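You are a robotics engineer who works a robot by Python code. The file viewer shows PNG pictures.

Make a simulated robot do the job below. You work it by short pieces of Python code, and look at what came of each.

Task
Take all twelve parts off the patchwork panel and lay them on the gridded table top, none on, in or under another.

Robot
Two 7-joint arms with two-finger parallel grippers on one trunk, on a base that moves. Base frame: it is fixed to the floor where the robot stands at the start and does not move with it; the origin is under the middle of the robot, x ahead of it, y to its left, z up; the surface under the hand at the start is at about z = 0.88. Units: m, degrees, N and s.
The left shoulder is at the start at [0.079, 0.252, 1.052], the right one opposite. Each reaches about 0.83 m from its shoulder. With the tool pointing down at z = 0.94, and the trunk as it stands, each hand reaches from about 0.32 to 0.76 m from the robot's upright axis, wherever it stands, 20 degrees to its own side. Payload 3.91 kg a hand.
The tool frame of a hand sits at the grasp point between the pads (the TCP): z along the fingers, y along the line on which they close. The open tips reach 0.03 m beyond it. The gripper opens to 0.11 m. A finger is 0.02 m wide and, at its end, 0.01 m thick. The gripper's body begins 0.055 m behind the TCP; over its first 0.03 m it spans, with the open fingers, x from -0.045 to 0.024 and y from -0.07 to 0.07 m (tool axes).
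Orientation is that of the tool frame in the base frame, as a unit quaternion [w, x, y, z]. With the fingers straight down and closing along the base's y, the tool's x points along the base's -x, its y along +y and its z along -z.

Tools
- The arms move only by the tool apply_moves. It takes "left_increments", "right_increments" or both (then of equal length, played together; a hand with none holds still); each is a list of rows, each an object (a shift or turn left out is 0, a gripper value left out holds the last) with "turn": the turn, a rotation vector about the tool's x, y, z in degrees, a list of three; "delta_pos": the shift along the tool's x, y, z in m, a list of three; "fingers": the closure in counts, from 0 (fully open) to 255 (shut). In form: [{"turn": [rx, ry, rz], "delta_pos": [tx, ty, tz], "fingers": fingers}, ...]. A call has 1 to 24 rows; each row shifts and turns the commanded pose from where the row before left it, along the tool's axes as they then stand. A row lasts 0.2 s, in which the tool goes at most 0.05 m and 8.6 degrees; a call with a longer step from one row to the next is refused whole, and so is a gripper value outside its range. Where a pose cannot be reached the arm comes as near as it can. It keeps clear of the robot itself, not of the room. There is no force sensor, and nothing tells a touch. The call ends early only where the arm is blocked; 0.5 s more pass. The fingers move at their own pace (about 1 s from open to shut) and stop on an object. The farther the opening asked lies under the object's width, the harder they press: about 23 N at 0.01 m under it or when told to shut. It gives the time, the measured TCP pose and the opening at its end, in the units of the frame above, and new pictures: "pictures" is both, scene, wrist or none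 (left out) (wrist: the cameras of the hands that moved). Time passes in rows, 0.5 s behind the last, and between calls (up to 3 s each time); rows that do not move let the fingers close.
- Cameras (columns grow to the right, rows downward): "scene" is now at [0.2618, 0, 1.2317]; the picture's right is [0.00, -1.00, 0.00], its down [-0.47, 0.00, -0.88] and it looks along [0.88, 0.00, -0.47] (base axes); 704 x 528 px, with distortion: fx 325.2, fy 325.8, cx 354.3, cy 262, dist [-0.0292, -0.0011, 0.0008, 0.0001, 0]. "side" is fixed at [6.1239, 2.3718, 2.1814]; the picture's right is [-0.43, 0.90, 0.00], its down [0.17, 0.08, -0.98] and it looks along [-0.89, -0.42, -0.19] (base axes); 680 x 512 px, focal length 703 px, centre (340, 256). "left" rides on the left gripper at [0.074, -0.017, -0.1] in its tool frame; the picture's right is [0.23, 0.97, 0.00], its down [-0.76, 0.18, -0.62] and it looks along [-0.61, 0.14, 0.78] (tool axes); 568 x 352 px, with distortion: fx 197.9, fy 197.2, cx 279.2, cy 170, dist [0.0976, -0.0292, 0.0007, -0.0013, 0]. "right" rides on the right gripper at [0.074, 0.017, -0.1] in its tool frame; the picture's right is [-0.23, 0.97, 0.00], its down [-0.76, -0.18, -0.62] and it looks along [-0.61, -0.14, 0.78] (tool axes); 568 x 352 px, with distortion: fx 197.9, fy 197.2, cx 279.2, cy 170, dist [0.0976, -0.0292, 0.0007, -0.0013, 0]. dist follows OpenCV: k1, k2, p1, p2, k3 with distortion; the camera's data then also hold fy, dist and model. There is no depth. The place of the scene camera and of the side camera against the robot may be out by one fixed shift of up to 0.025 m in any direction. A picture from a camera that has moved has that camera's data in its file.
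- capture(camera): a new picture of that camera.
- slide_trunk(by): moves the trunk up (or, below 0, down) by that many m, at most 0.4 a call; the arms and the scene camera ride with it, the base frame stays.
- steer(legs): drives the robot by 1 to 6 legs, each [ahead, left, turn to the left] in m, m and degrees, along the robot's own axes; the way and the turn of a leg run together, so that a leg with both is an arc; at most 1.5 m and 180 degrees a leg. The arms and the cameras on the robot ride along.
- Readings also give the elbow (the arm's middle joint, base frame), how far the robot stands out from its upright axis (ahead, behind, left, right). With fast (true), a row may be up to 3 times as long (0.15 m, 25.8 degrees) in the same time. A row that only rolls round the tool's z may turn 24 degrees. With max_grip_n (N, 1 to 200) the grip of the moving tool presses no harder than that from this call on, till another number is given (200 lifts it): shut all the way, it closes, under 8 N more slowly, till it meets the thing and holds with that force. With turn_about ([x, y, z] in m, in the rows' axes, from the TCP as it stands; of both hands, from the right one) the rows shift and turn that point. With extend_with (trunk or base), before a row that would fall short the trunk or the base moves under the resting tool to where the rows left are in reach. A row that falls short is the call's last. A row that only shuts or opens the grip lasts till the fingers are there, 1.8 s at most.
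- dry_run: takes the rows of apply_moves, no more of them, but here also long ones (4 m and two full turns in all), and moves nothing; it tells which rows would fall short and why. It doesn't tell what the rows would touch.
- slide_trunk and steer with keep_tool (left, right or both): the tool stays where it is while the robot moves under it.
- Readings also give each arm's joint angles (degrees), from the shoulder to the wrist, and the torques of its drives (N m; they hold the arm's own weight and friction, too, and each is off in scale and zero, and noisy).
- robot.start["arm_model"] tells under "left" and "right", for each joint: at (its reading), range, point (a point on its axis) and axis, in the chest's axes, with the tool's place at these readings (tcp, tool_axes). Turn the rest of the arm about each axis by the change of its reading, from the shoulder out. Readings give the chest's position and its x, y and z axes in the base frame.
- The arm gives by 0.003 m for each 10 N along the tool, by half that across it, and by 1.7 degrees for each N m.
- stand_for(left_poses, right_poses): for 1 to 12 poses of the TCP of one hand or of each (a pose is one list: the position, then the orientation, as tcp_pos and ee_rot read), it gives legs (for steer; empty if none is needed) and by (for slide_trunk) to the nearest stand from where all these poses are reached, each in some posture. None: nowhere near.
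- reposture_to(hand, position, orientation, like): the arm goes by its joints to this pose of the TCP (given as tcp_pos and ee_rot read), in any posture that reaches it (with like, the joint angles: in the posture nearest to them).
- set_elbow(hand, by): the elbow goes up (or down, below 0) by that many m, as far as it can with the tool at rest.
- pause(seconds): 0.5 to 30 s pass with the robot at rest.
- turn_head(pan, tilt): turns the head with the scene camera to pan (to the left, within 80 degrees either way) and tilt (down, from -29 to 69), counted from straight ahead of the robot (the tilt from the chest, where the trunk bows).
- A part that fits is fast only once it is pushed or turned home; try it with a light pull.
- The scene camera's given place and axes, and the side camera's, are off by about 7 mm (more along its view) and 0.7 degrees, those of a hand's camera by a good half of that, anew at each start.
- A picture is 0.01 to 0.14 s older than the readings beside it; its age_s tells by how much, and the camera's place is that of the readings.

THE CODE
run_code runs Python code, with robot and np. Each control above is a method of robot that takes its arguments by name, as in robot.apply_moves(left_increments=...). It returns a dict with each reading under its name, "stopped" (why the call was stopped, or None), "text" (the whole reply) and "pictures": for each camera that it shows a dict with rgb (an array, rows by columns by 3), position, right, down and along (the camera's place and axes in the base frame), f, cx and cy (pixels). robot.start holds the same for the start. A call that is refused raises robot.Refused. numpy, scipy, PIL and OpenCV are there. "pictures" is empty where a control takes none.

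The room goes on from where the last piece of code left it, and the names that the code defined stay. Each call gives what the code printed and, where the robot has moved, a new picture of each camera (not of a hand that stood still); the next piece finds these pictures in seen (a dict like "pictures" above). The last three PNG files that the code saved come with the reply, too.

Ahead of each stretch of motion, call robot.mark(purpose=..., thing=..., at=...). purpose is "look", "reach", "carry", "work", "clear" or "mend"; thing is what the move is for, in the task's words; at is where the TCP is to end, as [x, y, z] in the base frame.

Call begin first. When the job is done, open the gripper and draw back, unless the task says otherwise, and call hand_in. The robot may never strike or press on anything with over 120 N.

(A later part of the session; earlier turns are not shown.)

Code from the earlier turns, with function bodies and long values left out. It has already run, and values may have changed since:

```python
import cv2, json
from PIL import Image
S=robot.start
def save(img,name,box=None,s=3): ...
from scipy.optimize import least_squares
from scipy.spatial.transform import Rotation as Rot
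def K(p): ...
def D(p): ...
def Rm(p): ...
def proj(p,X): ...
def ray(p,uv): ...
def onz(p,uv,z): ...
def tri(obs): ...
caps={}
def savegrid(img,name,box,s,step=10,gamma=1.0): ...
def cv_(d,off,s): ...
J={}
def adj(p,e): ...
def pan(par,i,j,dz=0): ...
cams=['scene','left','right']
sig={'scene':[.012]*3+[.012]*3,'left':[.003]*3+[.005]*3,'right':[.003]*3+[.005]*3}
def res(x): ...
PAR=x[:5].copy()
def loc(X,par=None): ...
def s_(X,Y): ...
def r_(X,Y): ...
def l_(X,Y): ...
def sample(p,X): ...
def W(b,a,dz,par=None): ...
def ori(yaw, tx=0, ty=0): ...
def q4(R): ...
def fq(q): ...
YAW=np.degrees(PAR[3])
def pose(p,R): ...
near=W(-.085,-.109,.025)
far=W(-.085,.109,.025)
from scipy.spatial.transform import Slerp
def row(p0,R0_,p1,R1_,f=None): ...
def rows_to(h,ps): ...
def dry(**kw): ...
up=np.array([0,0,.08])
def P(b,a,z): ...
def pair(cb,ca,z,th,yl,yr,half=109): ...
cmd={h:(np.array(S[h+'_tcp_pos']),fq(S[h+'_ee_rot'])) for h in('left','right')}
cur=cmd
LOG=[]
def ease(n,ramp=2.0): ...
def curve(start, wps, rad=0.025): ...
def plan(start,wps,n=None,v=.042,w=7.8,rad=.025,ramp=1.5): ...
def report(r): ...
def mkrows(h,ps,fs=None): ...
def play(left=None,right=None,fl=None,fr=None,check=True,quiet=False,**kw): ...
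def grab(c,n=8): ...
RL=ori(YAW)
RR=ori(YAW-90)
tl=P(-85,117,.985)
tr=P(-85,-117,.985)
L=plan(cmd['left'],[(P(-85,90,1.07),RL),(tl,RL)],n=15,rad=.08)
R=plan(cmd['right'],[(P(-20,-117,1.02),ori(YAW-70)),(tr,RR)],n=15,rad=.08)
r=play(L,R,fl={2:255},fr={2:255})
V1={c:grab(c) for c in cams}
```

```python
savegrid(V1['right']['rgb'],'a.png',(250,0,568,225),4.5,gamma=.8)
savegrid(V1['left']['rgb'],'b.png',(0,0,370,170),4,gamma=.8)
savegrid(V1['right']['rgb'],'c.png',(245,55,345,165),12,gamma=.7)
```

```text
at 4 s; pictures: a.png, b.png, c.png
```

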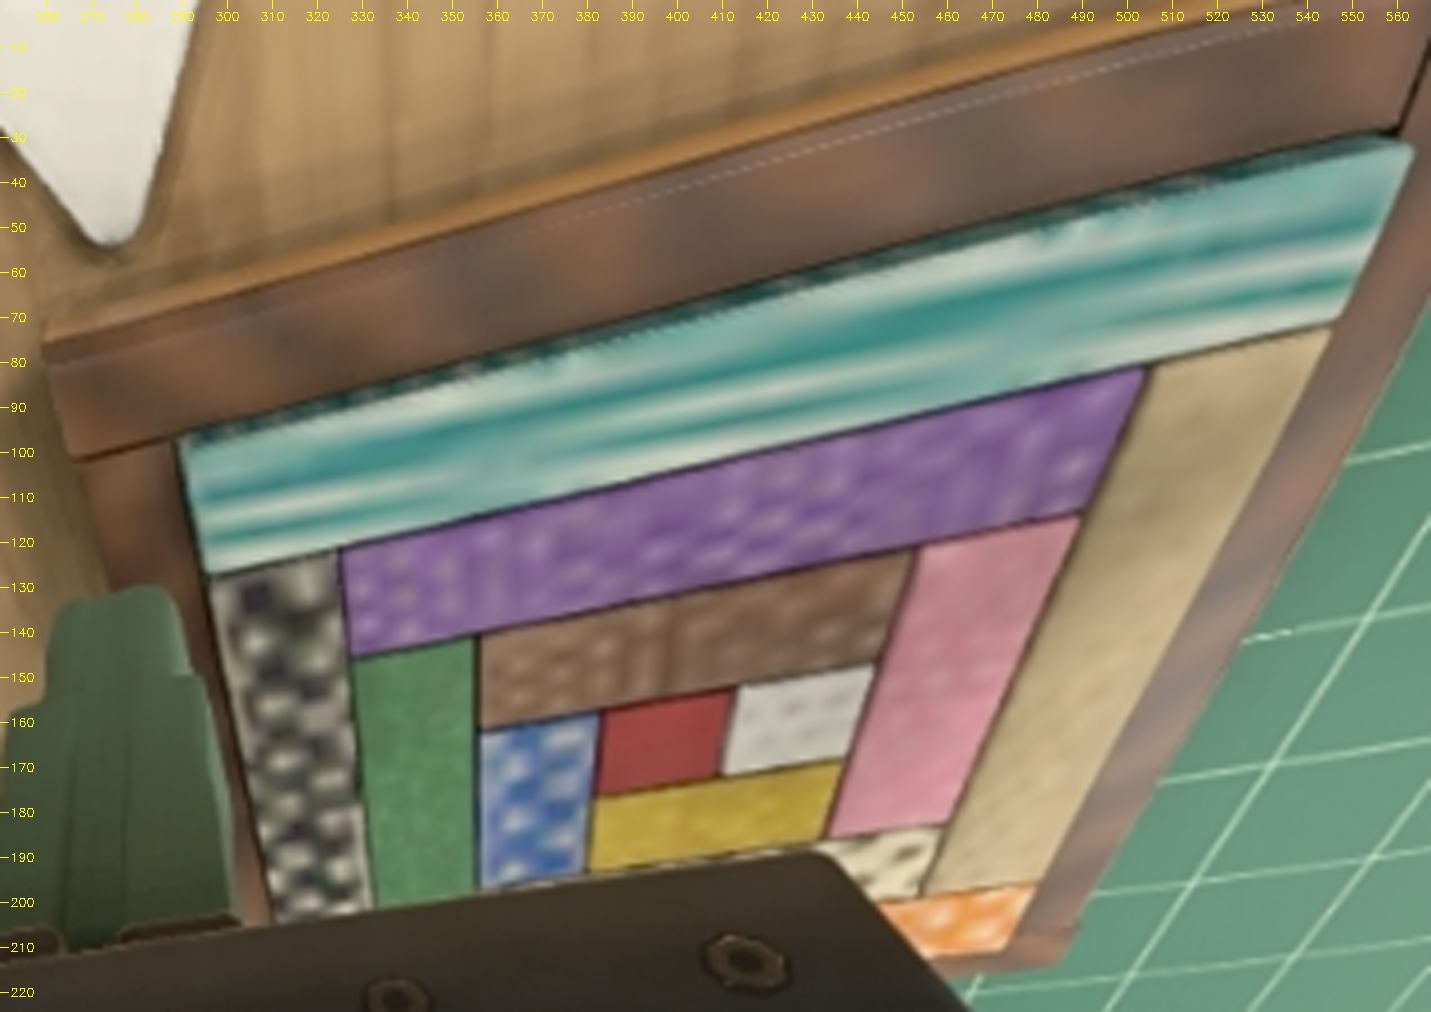

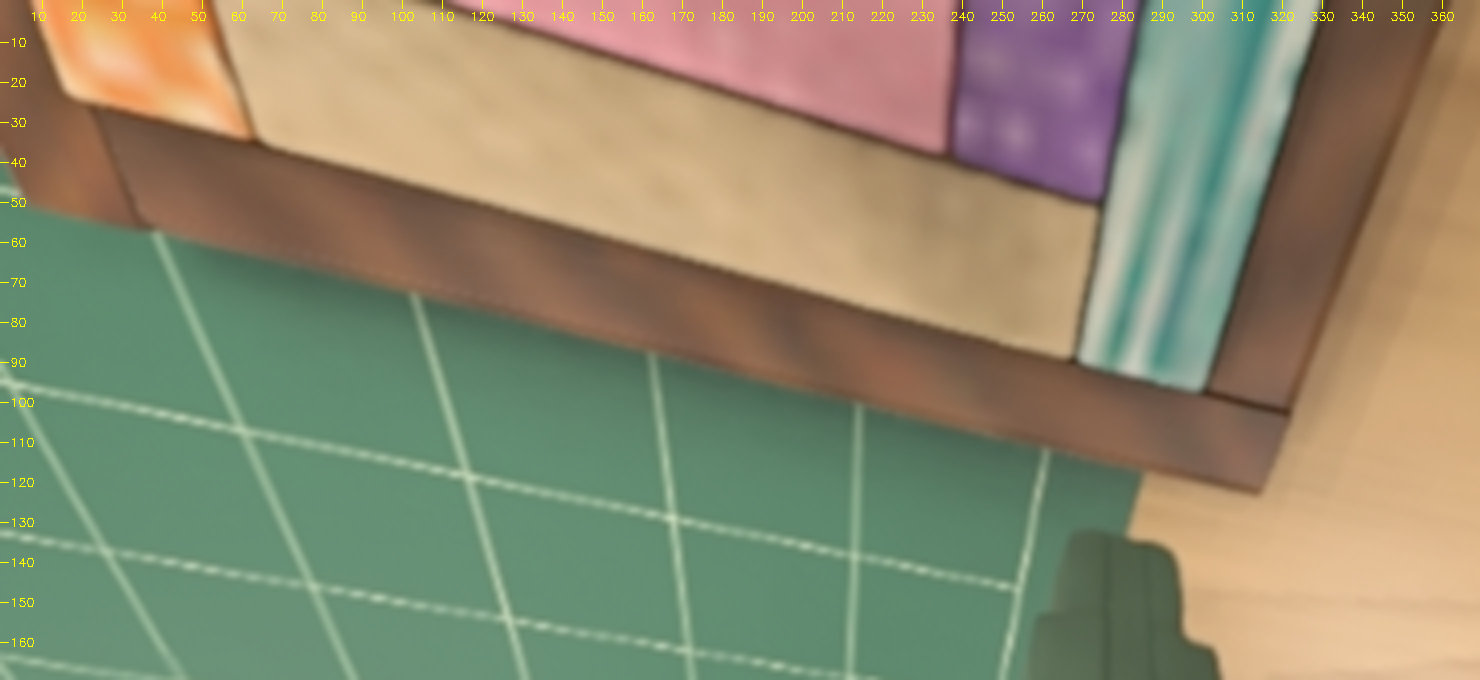

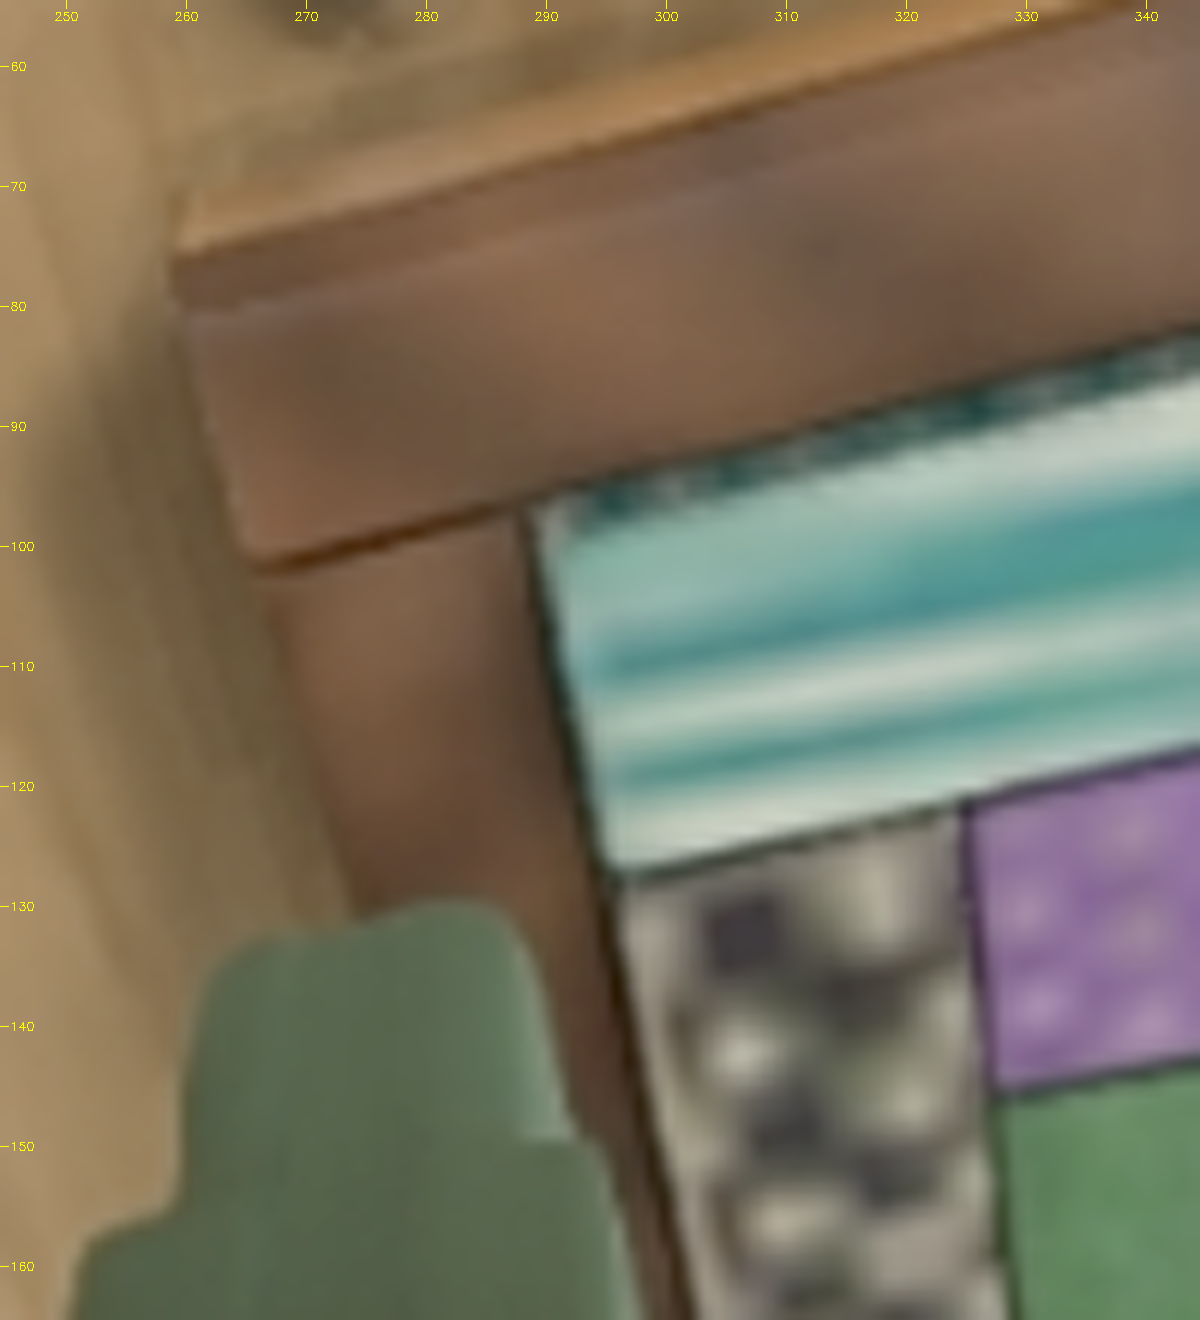

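```python
OBS=[(c,caps[c],J[c]) for c in cams]
OBS.append(('right',V1['right'],cv_({(0,0):(186,452),(1,0):(208,579),(1,1):(340,547),(2,1):(351,659),(2,2):(478,635),(3,2):(479,731),(3,3):(601,710),(4,3):(592,799),(3,4):(735,686),(4,4):(721,778),(2,5):(919,547),(3,5):(877,662),(4,5):(845,757),(5,5):(826,840),(1,6):(1149,364),(2,6):(1082,513),(5,6):(948,824),(6,6):(921,899),(0,7):(1414,150),(1,7):(1336,322),(6,7):(1037,883),(7,7):(1003,949)},(250,0),4.5)))
OBS.append(('left',V1['left'],cv_({(7,7):(66,96),(6,7):(256,141),(2,6):(951,158),(1,6):(1102,206),(1,7):(1076,362),(0,7):(1203,392)},(0,0),4)))
def ij(k): return tuple(min(max(v,.012),6.988) for v in k)
def fit(OBS,verbose=True):
    nv=len(OBS)
    def res(x):
        r=[]
        for n,c in enumerate(cams): r+=list(x[5+6*n:11+6*n]/sig[c])
        for m,(c,p,Jd) in enumerate(OBS):
            n=cams.index(c); ev=x[23+6*m:29+6*m]; q=adj(p,x[5+6*n:11+6*n]+ev)
            X=np.array([pan(x,*ij(k)) for k in Jd]); r+=list(((proj(q,X)-np.array(list(Jd.values())))/.4).ravel()); r+=list(ev/np.array([.0003]*3+[.001]*3))
        return np.array(r)
    so=least_squares(res,np.r_[PAR,np.zeros(18+6*nv)],x_scale=.01); x=so.x
    print(x[:5],np.degrees(x[3]),so.cost,len(so.fun)); print(np.round(x[5:23].reshape(3,6),4))
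    print('sd',np.sqrt(np.diag(np.linalg.inv(so.jac.T@so.jac)))[:5]); print(np.round(x[23:].reshape(-1,6)*1e3,1))
    return x
x=fit(OBS)
PAR2=x[:5].copy(); E={c:x[5+6*n:11+6*n].copy() for n,c in enumerate(cams)}
print('shift in old local',loc(PAR2[:3]))
def tool_pts(r,h,pts):
    return np.array(r[h+'_tcp_pos'])+fq(r[h+'_ee_rot']).apply(pts)
def drawtips(r,h,p,e,name,box,s):
    q=adj(p,e); w=r[h+'_width']/2; x0,y0,x1,y1=box
    im=cv2.resize((255*(p['rgb'][y0:y1,x0:x1]/255.)**.7).astype(np.uint8),None,fx=s,fy=s,interpolation=cv2.INTER_CUBIC).copy()
    for sg in(-1,1):
        pts=np.array([[.01,sg*w,0],[.01,sg*w,.03],[.01,sg*(w+.01),.03],[.01,sg*(w+.01),0],[.01,sg*(w+.01),.03],[-.01,sg*(w+.01),.03],[-.01,sg*w,.03],[.01,sg*w,.03]])
        uv=(proj(q,tool_pts(r,h,pts))-[x0,y0]+.5)*s
        cv2.polylines(im,[uv.round().astype(np.int32)],False,(255,0,0),1)
    if name: Image.fromarray(im).save(name)
    return im
r1=r
Image.fromarray(np.vstack([np.hstack([drawtips(r1,h,V1[h],e,None,(245,115,310,180),10) for h,e in(('left',E['left']),('right',E['right']))]),np.hstack([drawtips(r1,h,V1[h],np.zeros(6),None,(245,115,310,180),10) for h in('left','right')])])).save('a.png')
Image.fromarray(np.vstack([drawtips(S,h,caps[h],E[h],None,(150,100,420,200),5) for h in('left','right')])).save('b.png')
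```

```text
[0.51665943 0.02514462 0.91090941 0.08842313 0.02800392] 5.066272264918099 97.08643922553225 252
[[ 0.0058 -0.0182 -0.0043 -0.0026 -0.0116 -0.0024]
 [-0.0014 -0.002   0.0041 -0.0025 -0.0116  0.0029]
 [ 0.0014  0.0001 -0.0041 -0.0012  0.0018  0.0039]]
sd [5.41205627e-04 5.34071053e-04 2.16964422e-03 2.34751762e-03
 6.08837116e-05]
[[ 0.  -0.  -0.  -0.  -0.1 -0. ]
 [ 0.1  0.1  0.   0.  -0.5  0.2]
 [ 0.   0.  -0.1 -0.4  0.4 -0. ]
 [-0.  -0.   0.   0.4 -0.3  0.2]
 [-0.1 -0.1  0.  -0.1  0.1 -0.1]]
shift in old local [-0.9 -2.5  5. ]
at 4 s; pictures: a.png, b.png
```

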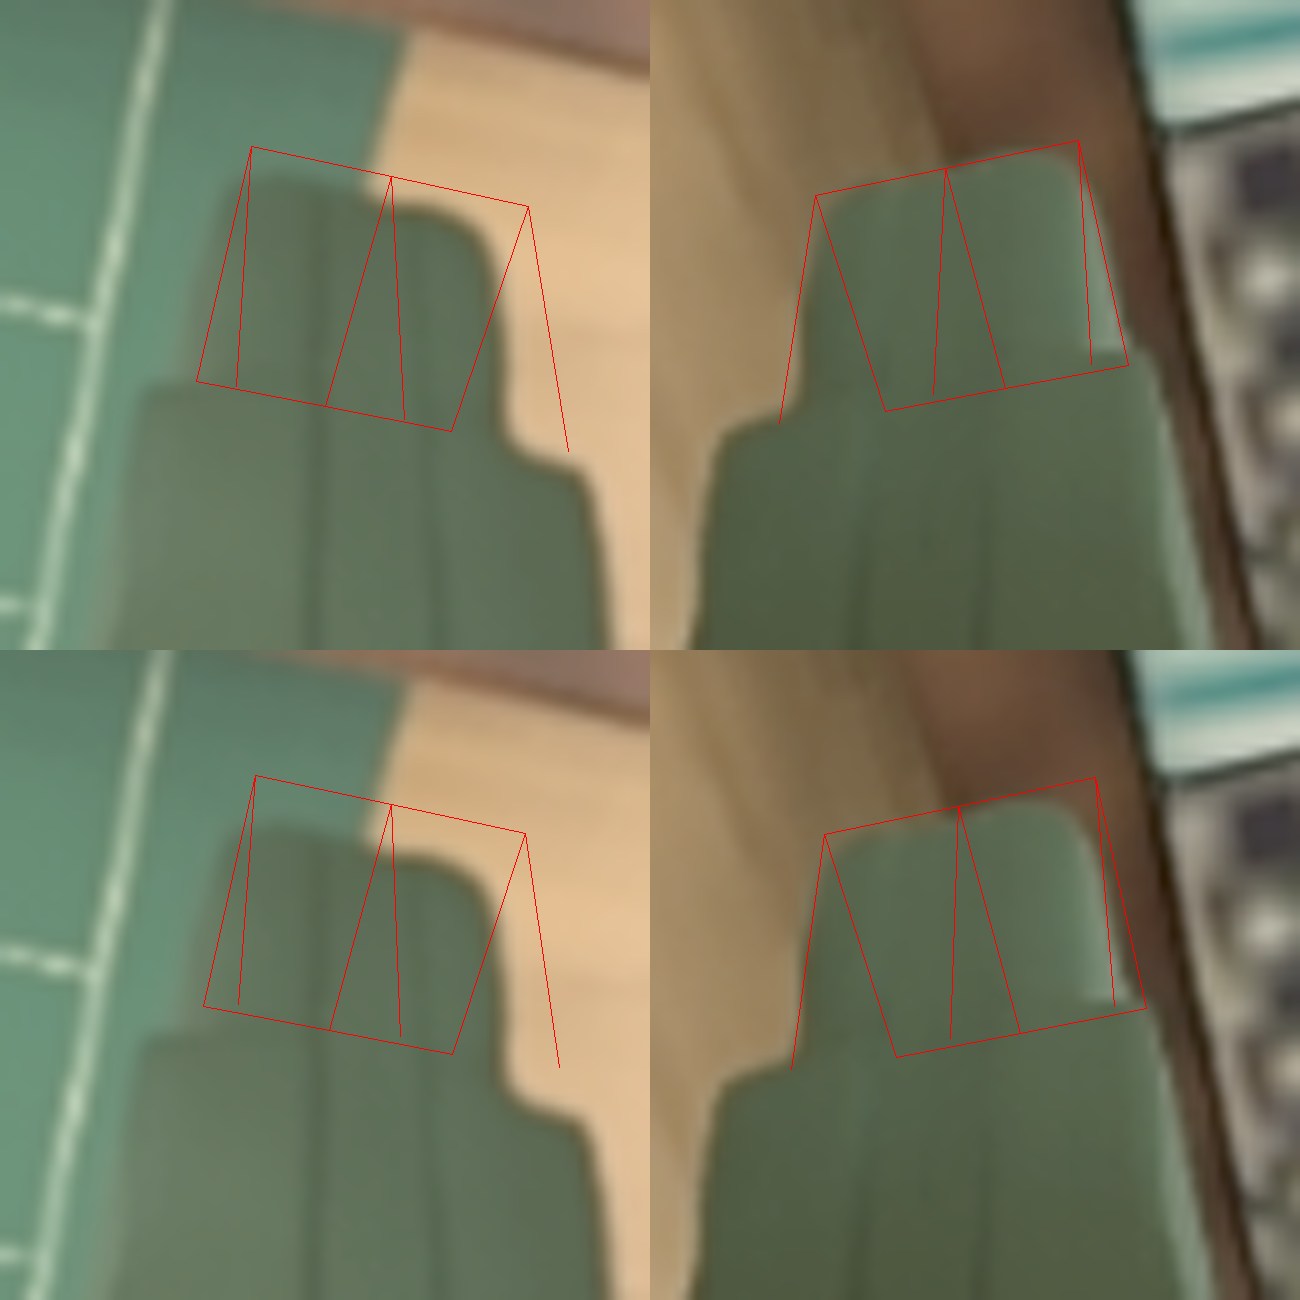

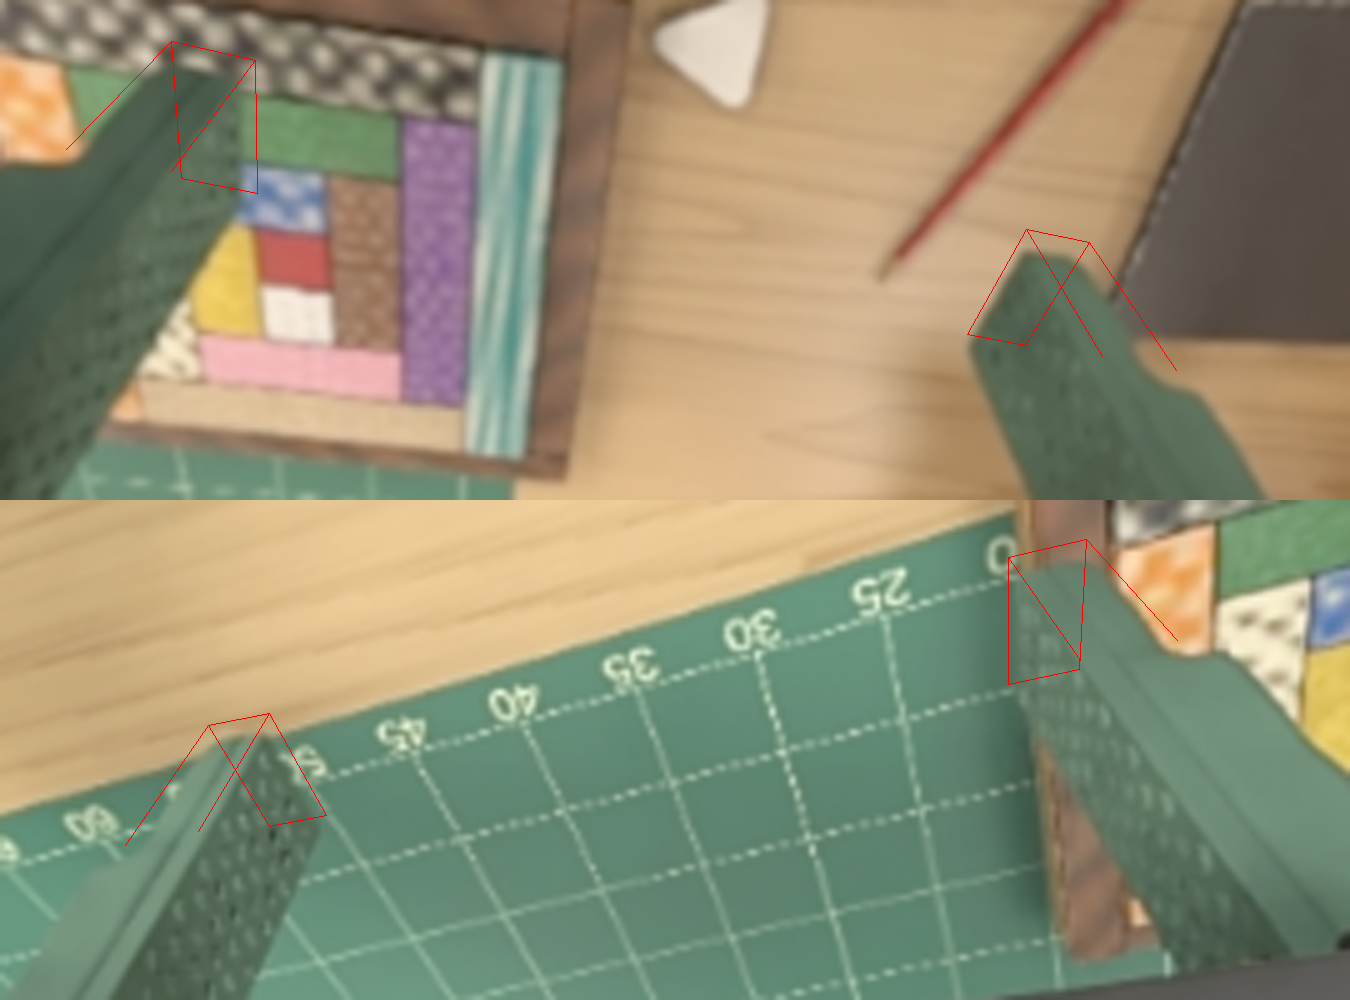

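```python
PAR=PAR2; YAW=np.degrees(PAR[3])
rc=robot.capture(camera='right'); print(rc.keys()); print(rc['text'])
def camintool(r,h,p):
    R=fq(r[h+'_ee_rot']); return R.inv().apply(p['position']-np.array(r[h+'_tcp_pos'])), R.inv().apply(Rm(p))
np.set_printoptions(precision=4,suppress=True)
for h in('left','right'):
    print(h,camintool(S,h,S['pictures'][h])); print(camintool(r1,h,V1[h])); print(camintool(r1,h,seen[h])); print(V1[h]['position'],seen[h]['position'])
```

```text
dict_keys(['stopped', 'text', 'taken', 'pictures'])
taken
left (array([ 0.0734, -0.0176, -0.1012]), array([[ 0.2269,  0.9739, -0.0016],
       [-0.7616,  0.1764, -0.6235],
       [-0.607 ,  0.1427,  0.7819]]))
(array([ 0.0741, -0.0185, -0.0999]), array([[ 0.2292,  0.9734, -0.0012],
       [-0.7609,  0.1784, -0.6239],
       [-0.6071,  0.1439,  0.7814]]))
(array([ 0.0741, -0.0185, -0.0999]), array([[ 0.2292,  0.9734, -0.0012],
       [-0.7609,  0.1784, -0.6239],
       [-0.6071,  0.1439,  0.7814]]))
[0.5563 0.0952 1.0872] [0.5563 0.0952 1.0872]
right (array([ 0.0714,  0.0182, -0.1002]), array([[-0.2287,  0.9736,  0.002 ],
       [-0.7618, -0.1777, -0.623 ],
       [-0.6061, -0.144 ,  0.7822]]))
(array([ 0.0739,  0.0179, -0.0996]), array([[-0.2274,  0.9737,  0.0011],
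       [-0.7625, -0.1774, -0.6223],
       [-0.6058, -0.1424,  0.7828]]))
(array([ 0.0739,  0.0179, -0.0996]), array([[-0.2274,  0.9737,  0.0011],
       [-0.7625, -0.1774, -0.6223],
       [-0.6058, -0.1424,  0.7828]]))
[0.4087 0.1736 1.0853] [0.4087 0.1736 1.0853]
at 4 s; pictures: none, as the robot has not moved
```

```python
def crop(img,cx,cy,hw,s,gamma=.6):
    x0,y0=cx-hw,cy-hw; im=(255*(img[y0:y0+2*hw,x0:x0+2*hw]/255.)**gamma).astype(np.uint8)
    im=cv2.resize(im,None,fx=s,fy=s,interpolation=cv2.INTER_CUBIC).copy()
    for v in range((x0//5+1)*5,x0+2*hw,5):
        X=int((v-x0+.5)*s); cv2.line(im,(X,0),(X,8),(255,255,0),1); cv2.putText(im,str(v),(X-12,20),0,.4,(255,255,0),1)
    for v in range((y0//5+1)*5,y0+2*hw,5):
        Y=int((v-y0+.5)*s); cv2.line(im,(0,Y),(8,Y),(255,255,0),1); cv2.putText(im,str(v),(10,Y+4),0,.4,(255,255,0),1)
    return im
Image.fromarray(np.vstack([np.hstack([crop(caps['left']['rgb'],190,130,22,15),crop(caps['left']['rgb'],358,164,22,15)]),np.hstack([crop(caps['right']['rgb'],200,160,22,15),crop(caps['right']['rgb'],362,128,22,15)])])).save('a.png')
```

```text
at 4 s; pictures: a.png
```

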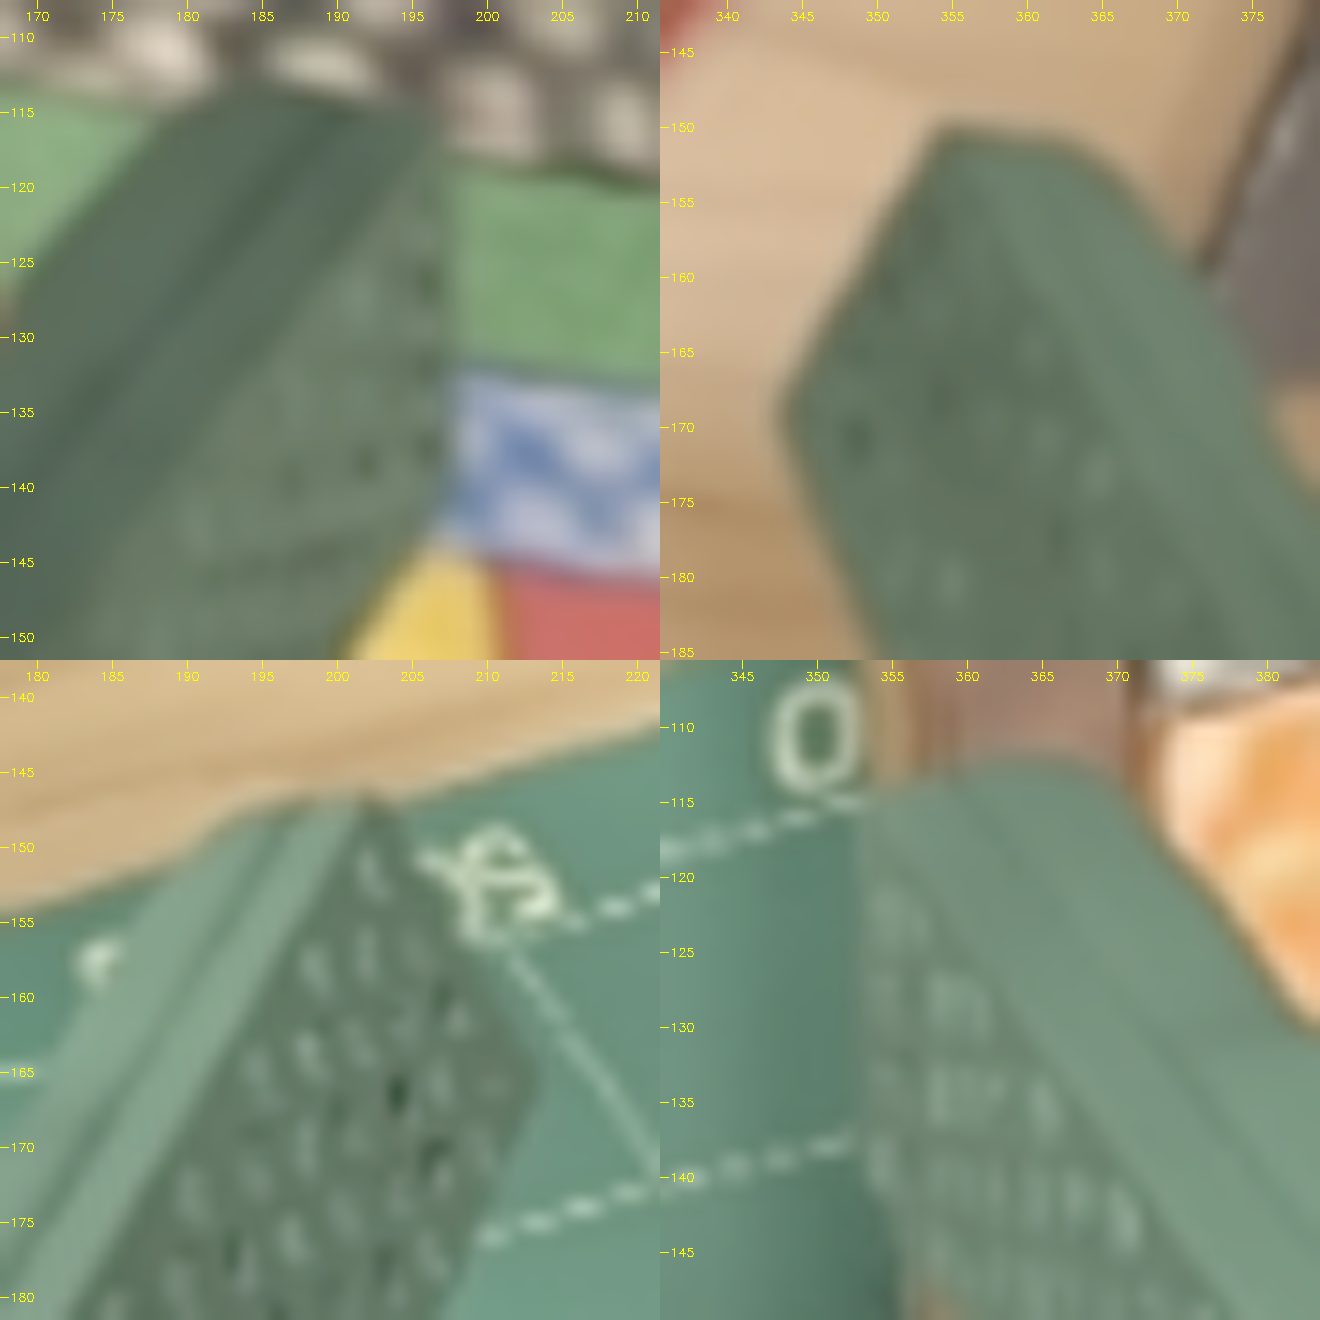

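```python
def orth(M):
    u,s,vt=np.linalg.svd(M); return u@vt
ML=orth(np.array([[.2281,.9736,0],[-.7616,.1784,-.6230],[-.6066,.1421,.7822]])); MR=ML*np.array([1,-1,1])*np.array([[-1],[1],[1]])
MOUNT={'left':(np.array([.074,-.0175,-.1]),ML),'right':(np.array([.074,.0175,-.1]),MR)}
def tcp_from_cam(h,p):
    c,M=MOUNT[h]; Rt=Rot.from_matrix(orth(Rm(p)).T@M); return p['position']-Rt.apply(c),Rt
for h in('left','right'):
    for p,rr in((caps[h],S),(V1[h],r1)):
        t,Rt=tcp_from_cam(h,p); print(h,t,rr[h+'_tcp_pos'],(Rt*fq(rr[h+'_ee_rot']).inv()).as_rotvec(degrees=True))
TIP={'left':[(1,-1,(197.3,115.6)),(-1,-1,(197.8,141.0)),(1,1,(353.8,149.6)),(-1,1,(343.0,169.0))],'right':[(1,-1,(202.6,146.0)),(-1,-1,(213.9,165.3)),(1,1,(352.8,114.6)),(-1,1,(352.8,139.2))]}
def fit(OBS):
    nv=len(OBS)
    def res(x):
        r=[]
        for n,c in enumerate(cams): r+=list(x[5+6*n:11+6*n]/sig[c])
        for m,(c,p,Jd) in enumerate(OBS):
            n=cams.index(c); ev=x[23+6*m:29+6*m]; q=adj(p,x[5+6*n:11+6*n]+ev)
            X=np.array([pan(x,*ij(k)) for k in Jd]); r+=list(((proj(q,X)-np.array(list(Jd.values())))/.4).ravel()); r+=list(ev/np.array([.0003]*3+[.001]*3))
        for h in TIP:
            n=cams.index(h); q=adj(caps[h],x[5+6*n:11+6*n]); t,Rt=tcp_from_cam(h,caps[h])
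            for sx,sy,uv in TIP[h]: r+=list((proj(q,t+Rt.apply([sx*x[-2]+x[-1],sy*.055,.03]))[0]-uv)/.4)
        r+=[(x[-2]-.01)/.002,x[-1]/.001]
        return np.array(r)
    so=least_squares(res,np.r_[PAR,np.zeros(18+6*nv),.01,0],x_scale=.01); x=so.x
    print(x[:5],np.degrees(x[3]),so.cost,len(so.fun),x[-2:]); print(np.round(x[5:23].reshape(3,6),4))
    print('sd',np.sqrt(np.diag(np.linalg.inv(so.jac.T@so.jac)))[:5]); print(np.round(x[23:-2].reshape(-1,6)*1e3,1)); print(np.round(so.fun[-18:-2]*.4,1))
    return x
x=fit(OBS); PAR=x[:5].copy(); YAW=np.degrees(PAR[3]); E={c:x[5+6*n:11+6*n].copy() for n,c in enumerate(cams)}
A={c:adj(caps[c],E[c]) for c in cams}; A1={c:adj(V1[c],E[c]) for c in cams}
def r1_(X,Y): return np.array([250,0])+np.array([X,Y])/4.5-.5
def l1_(X,Y): return np.array([X,Y])/4-.5
def r2_(X,Y): return np.array([245,55])+np.array([X,Y])/12-.5
for name,o in {
 'frame FL':[(A['scene'],s_(284,102)),(A['right'],r_(957,984)),(A['left'],l_(1186,1050)),(A1['left'],l1_(1261,494))],
 'seam FL out':[(A['scene'],s_(272,148)),(A['right'],r_(975,938)),(A['left'],l_(1192,1003)),(A1['left'],l1_(1291,413))],
 'seam NL out':[(A['scene'],s_(148,1030)),(A['right'],r_(1208,108)),(A['left'],l_(1198,270)),(A1['right'],r2_(250,575))],
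 'seam NL in':[(A['scene'],s_(180,897)),(A['right'],r_(1175,228)),(A1['right'],r2_(525,508))],
 'frame NL':[(A['scene'],s_(42,1045)),(A['right'],r_(1305,82)),(A['left'],l_(1292,285)),(A1['right'],r2_(170,262))],
 'frame FR':[(A['scene'],s_(1076,52)),(A1['right'],r1_(1060,965)),(A1['left'],l1_(24,203))],
 'chalk tip':[(A['left'],l_(1326,345)),(A1['right'],r1_(110,247))],
 }.items():
    X,e=tri(o); print(name,np.round(X,4),loc(X),e)
# mat grid points for the table height
for name,o in {'g0':[(A['scene'],s_(484,35)),(A1['left'],l1_(1018,590))],'g1':[(A['scene'],s_(627,26)),(A1['left'],l1_(855,556))],'g2':[(A['scene'],s_(765,18)),(A1['left'],l1_(674,519))],'g3':[(A['scene'],s_(904,9)),(A1['left'],l1_(470,478))],'g5':[(A['scene'],s_(1206,83)),(A1['right'],r1_(1196,887))]}.items():
    X,e=tri(o); print(name,np.round(X,4),loc(X),e)
```

```text
left [0.3433 0.1273 1.1513] [0.3426, 0.1273, 1.15] [ 0.0955 -0.0195 -0.065 ]
left [0.6282 0.1194 0.987 ] [0.6281, 0.1202, 0.9871] [ 0.0859 -0.0416  0.0658]
right [ 0.3783 -0.2118  1.1155] [0.3758, -0.2122, 1.1153] [-0.1097  0.0284 -0.0391]
right [0.3972 0.0985 0.9852] [0.3968, 0.0985, 0.9857] [0.0625 0.0536 0.04  ]
[0.5163 0.0256 0.9087 0.0902 0.0279] 5.165324931081953 108.11420732804665 270 [0.0095 0.0007]
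[[ 0.0057 -0.0159 -0.0027 -0.0026 -0.0101 -0.0014]
 [-0.0003 -0.0042  0.0056 -0.0014 -0.0117  0.0042]
 [ 0.0012 -0.0011 -0.0011 -0.0024 -0.0017  0.0046]]
sd [0.0003 0.0003 0.0005 0.0014 0.    ]
[[ 0.  -0.  -0.  -0.  -0.1 -0. ]
 [-0.2  0.1  0.1 -0.   0.1  0.4]
 [ 0.1 -0.  -0.  -0.5  0.5 -0.1]
 [-0.4 -0.1 -0.3  0.1 -0.   0.3]
 [-0.3 -0.   0.2  0.1  0.2  0.3]]
[ 0.1 -0.2  0.1 -0.3  0.6  0.  -0.1  0.5  0.5 -0.1  0.1  0.1 -0.   0.3
 -0.3 -0.2]
frame FL [0.6224 0.1556 0.9029] [-119.9  117.4   -5.8] [array([-0.4, -0.1]), array([-0.8,  0.3]), array([0.1, 0.2]), array([ 0.4, -1.2])]
seam FL out [0.6034 0.1536 0.9026] [-119.6   98.3   -6.1] [array([-0.3,  0.1]), array([-0.6, -0.2]), array([0. , 0.5]), array([ 0.1, -0.8])]
seam NL out [0.3877 0.1134 0.9041] [ -99.  -120.1   -4.6] [array([-0. , -0.5]), array([ 0.2, -0.5]), array([-0.4,  0.1]), array([-0.3, -0.6])]
seam NL in [0.4092 0.1149 0.9051] [-98.5 -98.6  -3.6] [array([-0.4, -1. ]), array([-0.3, -0.7]), array([0.2, 0.3])]
frame NL [0.3865 0.1338 0.9013] [-119.4 -119.5   -7.4] [array([-1.3, -1.1]), array([-0.5, -0.9]), array([-0.2, -0.1]), array([0.6, 0.5])]
frame FR [ 0.6477 -0.0824  0.9013] [119.4 121.1  -7.4] [array([-0.4,  0. ]), array([-1.4,  0.5]), array([0.9, 1.7])]
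chalk tip [0.4013 0.1459 0.8904] [-130.1 -103.7  -18.3] [array([ 0.3, -0.1]), array([0.4, 0.6])]
g0 [0.6858 0.1095 0.8742] [-68.3 176.4 -34.5] [array([ 0.3, -0.1]), array([ 0.3, -0.1])]
g1 [0.6894 0.0619 0.8751] [-20.6 175.7 -33.7] [array([-0.,  0.]), array([-0.1,  0.1])]
g2 [0.6931 0.0151 0.8758] [ 26.4 175.1 -32.9] [array([-0.,  0.]), array([-0.1,  0. ])]
g3 [ 0.6977 -0.0324  0.8759] [ 74.2 175.5 -32.8] [array([-0.1,  0.1]), array([-0.2,  0.2])]
g5 [ 0.7639 -0.152   0.8091] [199.2 230.6 -99.6] [array([ -3.1, -10.2]), array([-17.9,  -2.9])]
at 4 s; pictures: none, as the robot has not moved
```

```python
AV=lambda: np.array([np.cos(PAR[3]),np.sin(PAR[3]),0]); BV=lambda: np.array([np.sin(PAR[3]),-np.cos(PAR[3]),0])
def est(h):
    return tcp_from_cam(h,robot.capture(camera=h)['pictures'][h])
def show(hs=('left','right')):
    for h in hs:
        t,Rt=est(h); e=t-cmd[h][0]
        print(' cam-TCP',h,loc(t)[:2],'z=%.4f'%t[2],'err',np.round([e@BV()*1e3,e@AV()*1e3,e[2]*1e3],1),'rot',np.round((Rt*cmd[h][1].inv()).as_rotvec(degrees=True),2))
for h in('left','right'):
    t0,_=tcp_from_cam(h,caps[h]); t1,_=tcp_from_cam(h,V1[h])
    o0=t0-np.array(S[h+'_tcp_pos']); o1=t1-cmd[h][0]; print(h,o0,o1)
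    cmd[h]=(cmd[h][0]+(o0+o1)/2,cmd[h][1])
RL=ori(YAW); RR=ori(YAW-90)
L=plan(cmd['left'],[(P(-83.8,112,.9375),RL)],n=5); R=plan(cmd['right'],[(P(-83.8,-112,.9375),RR)],n=5)
r=play(L,R); show()
V2={c:grab(c) for c in cams}; r2=r
savegrid(V2['right']['rgb'],'a.png',(215,0,568,225),4,gamma=.75)
savegrid(V2['left']['rgb'],'b.png',(0,0,370,200),4,gamma=.75)
savegrid(V2['right']['rgb'],'c.png',(235,60,345,170),11,gamma=.6)
```

```text
left [0.0007 0.     0.0013] [-0.0005  0.0003  0.002 ]
right [0.0025 0.0004 0.0002] [ 0.0017 -0.0007  0.0002]
left b,a= [-84.2 111.5] z=0.9363 err(b,a,z)mm [-0.4 -0.5 -1.2] rot [ 0.1   0.23 -0.24] w 0.0 
   q [131.7, 19.1, -91.9, 68.4, -82.5, 94.2, -125.6] tau [19.73, 0.8, 6.57, 0.04, 0.19, 0.16, 0.14]
right b,a= [ -85.4 -115.2] z=0.9374 err(b,a,z)mm [-1.6 -3.2 -0.1] rot [ 0.    0.   -0.06] w 0.0 
   q [146.2, -3.3, -99.7, 94.4, -67.1, 78.0, -1.9] tau [14.74, 3.37, 10.45, -5.18, 0.07, -0.11, -0.02]
stopped None t 6.0 chest [0.0616, -0.0004, 1.0625] base [0.0038, -0.0006, -0.2]
TEXT: ["left joints allow a turn about the tool's z of: [40.0, -300.0]", "right joints allow a turn about the tool's z of: [160.0, -170.0]"]
 cam-TCP left [-85.5 111.2] z=0.9375 err [-1.7 -0.8  0. ] rot [ 0.19  0.11 -0.31]
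 cam-TCP right [ -86.2 -114. ] z=0.9368 err [-2.4 -2.  -0.7] rot [0.03 0.09 0.01]
at 6 s; pictures: scene, right, left, side, a.png, b.png, c.png
```

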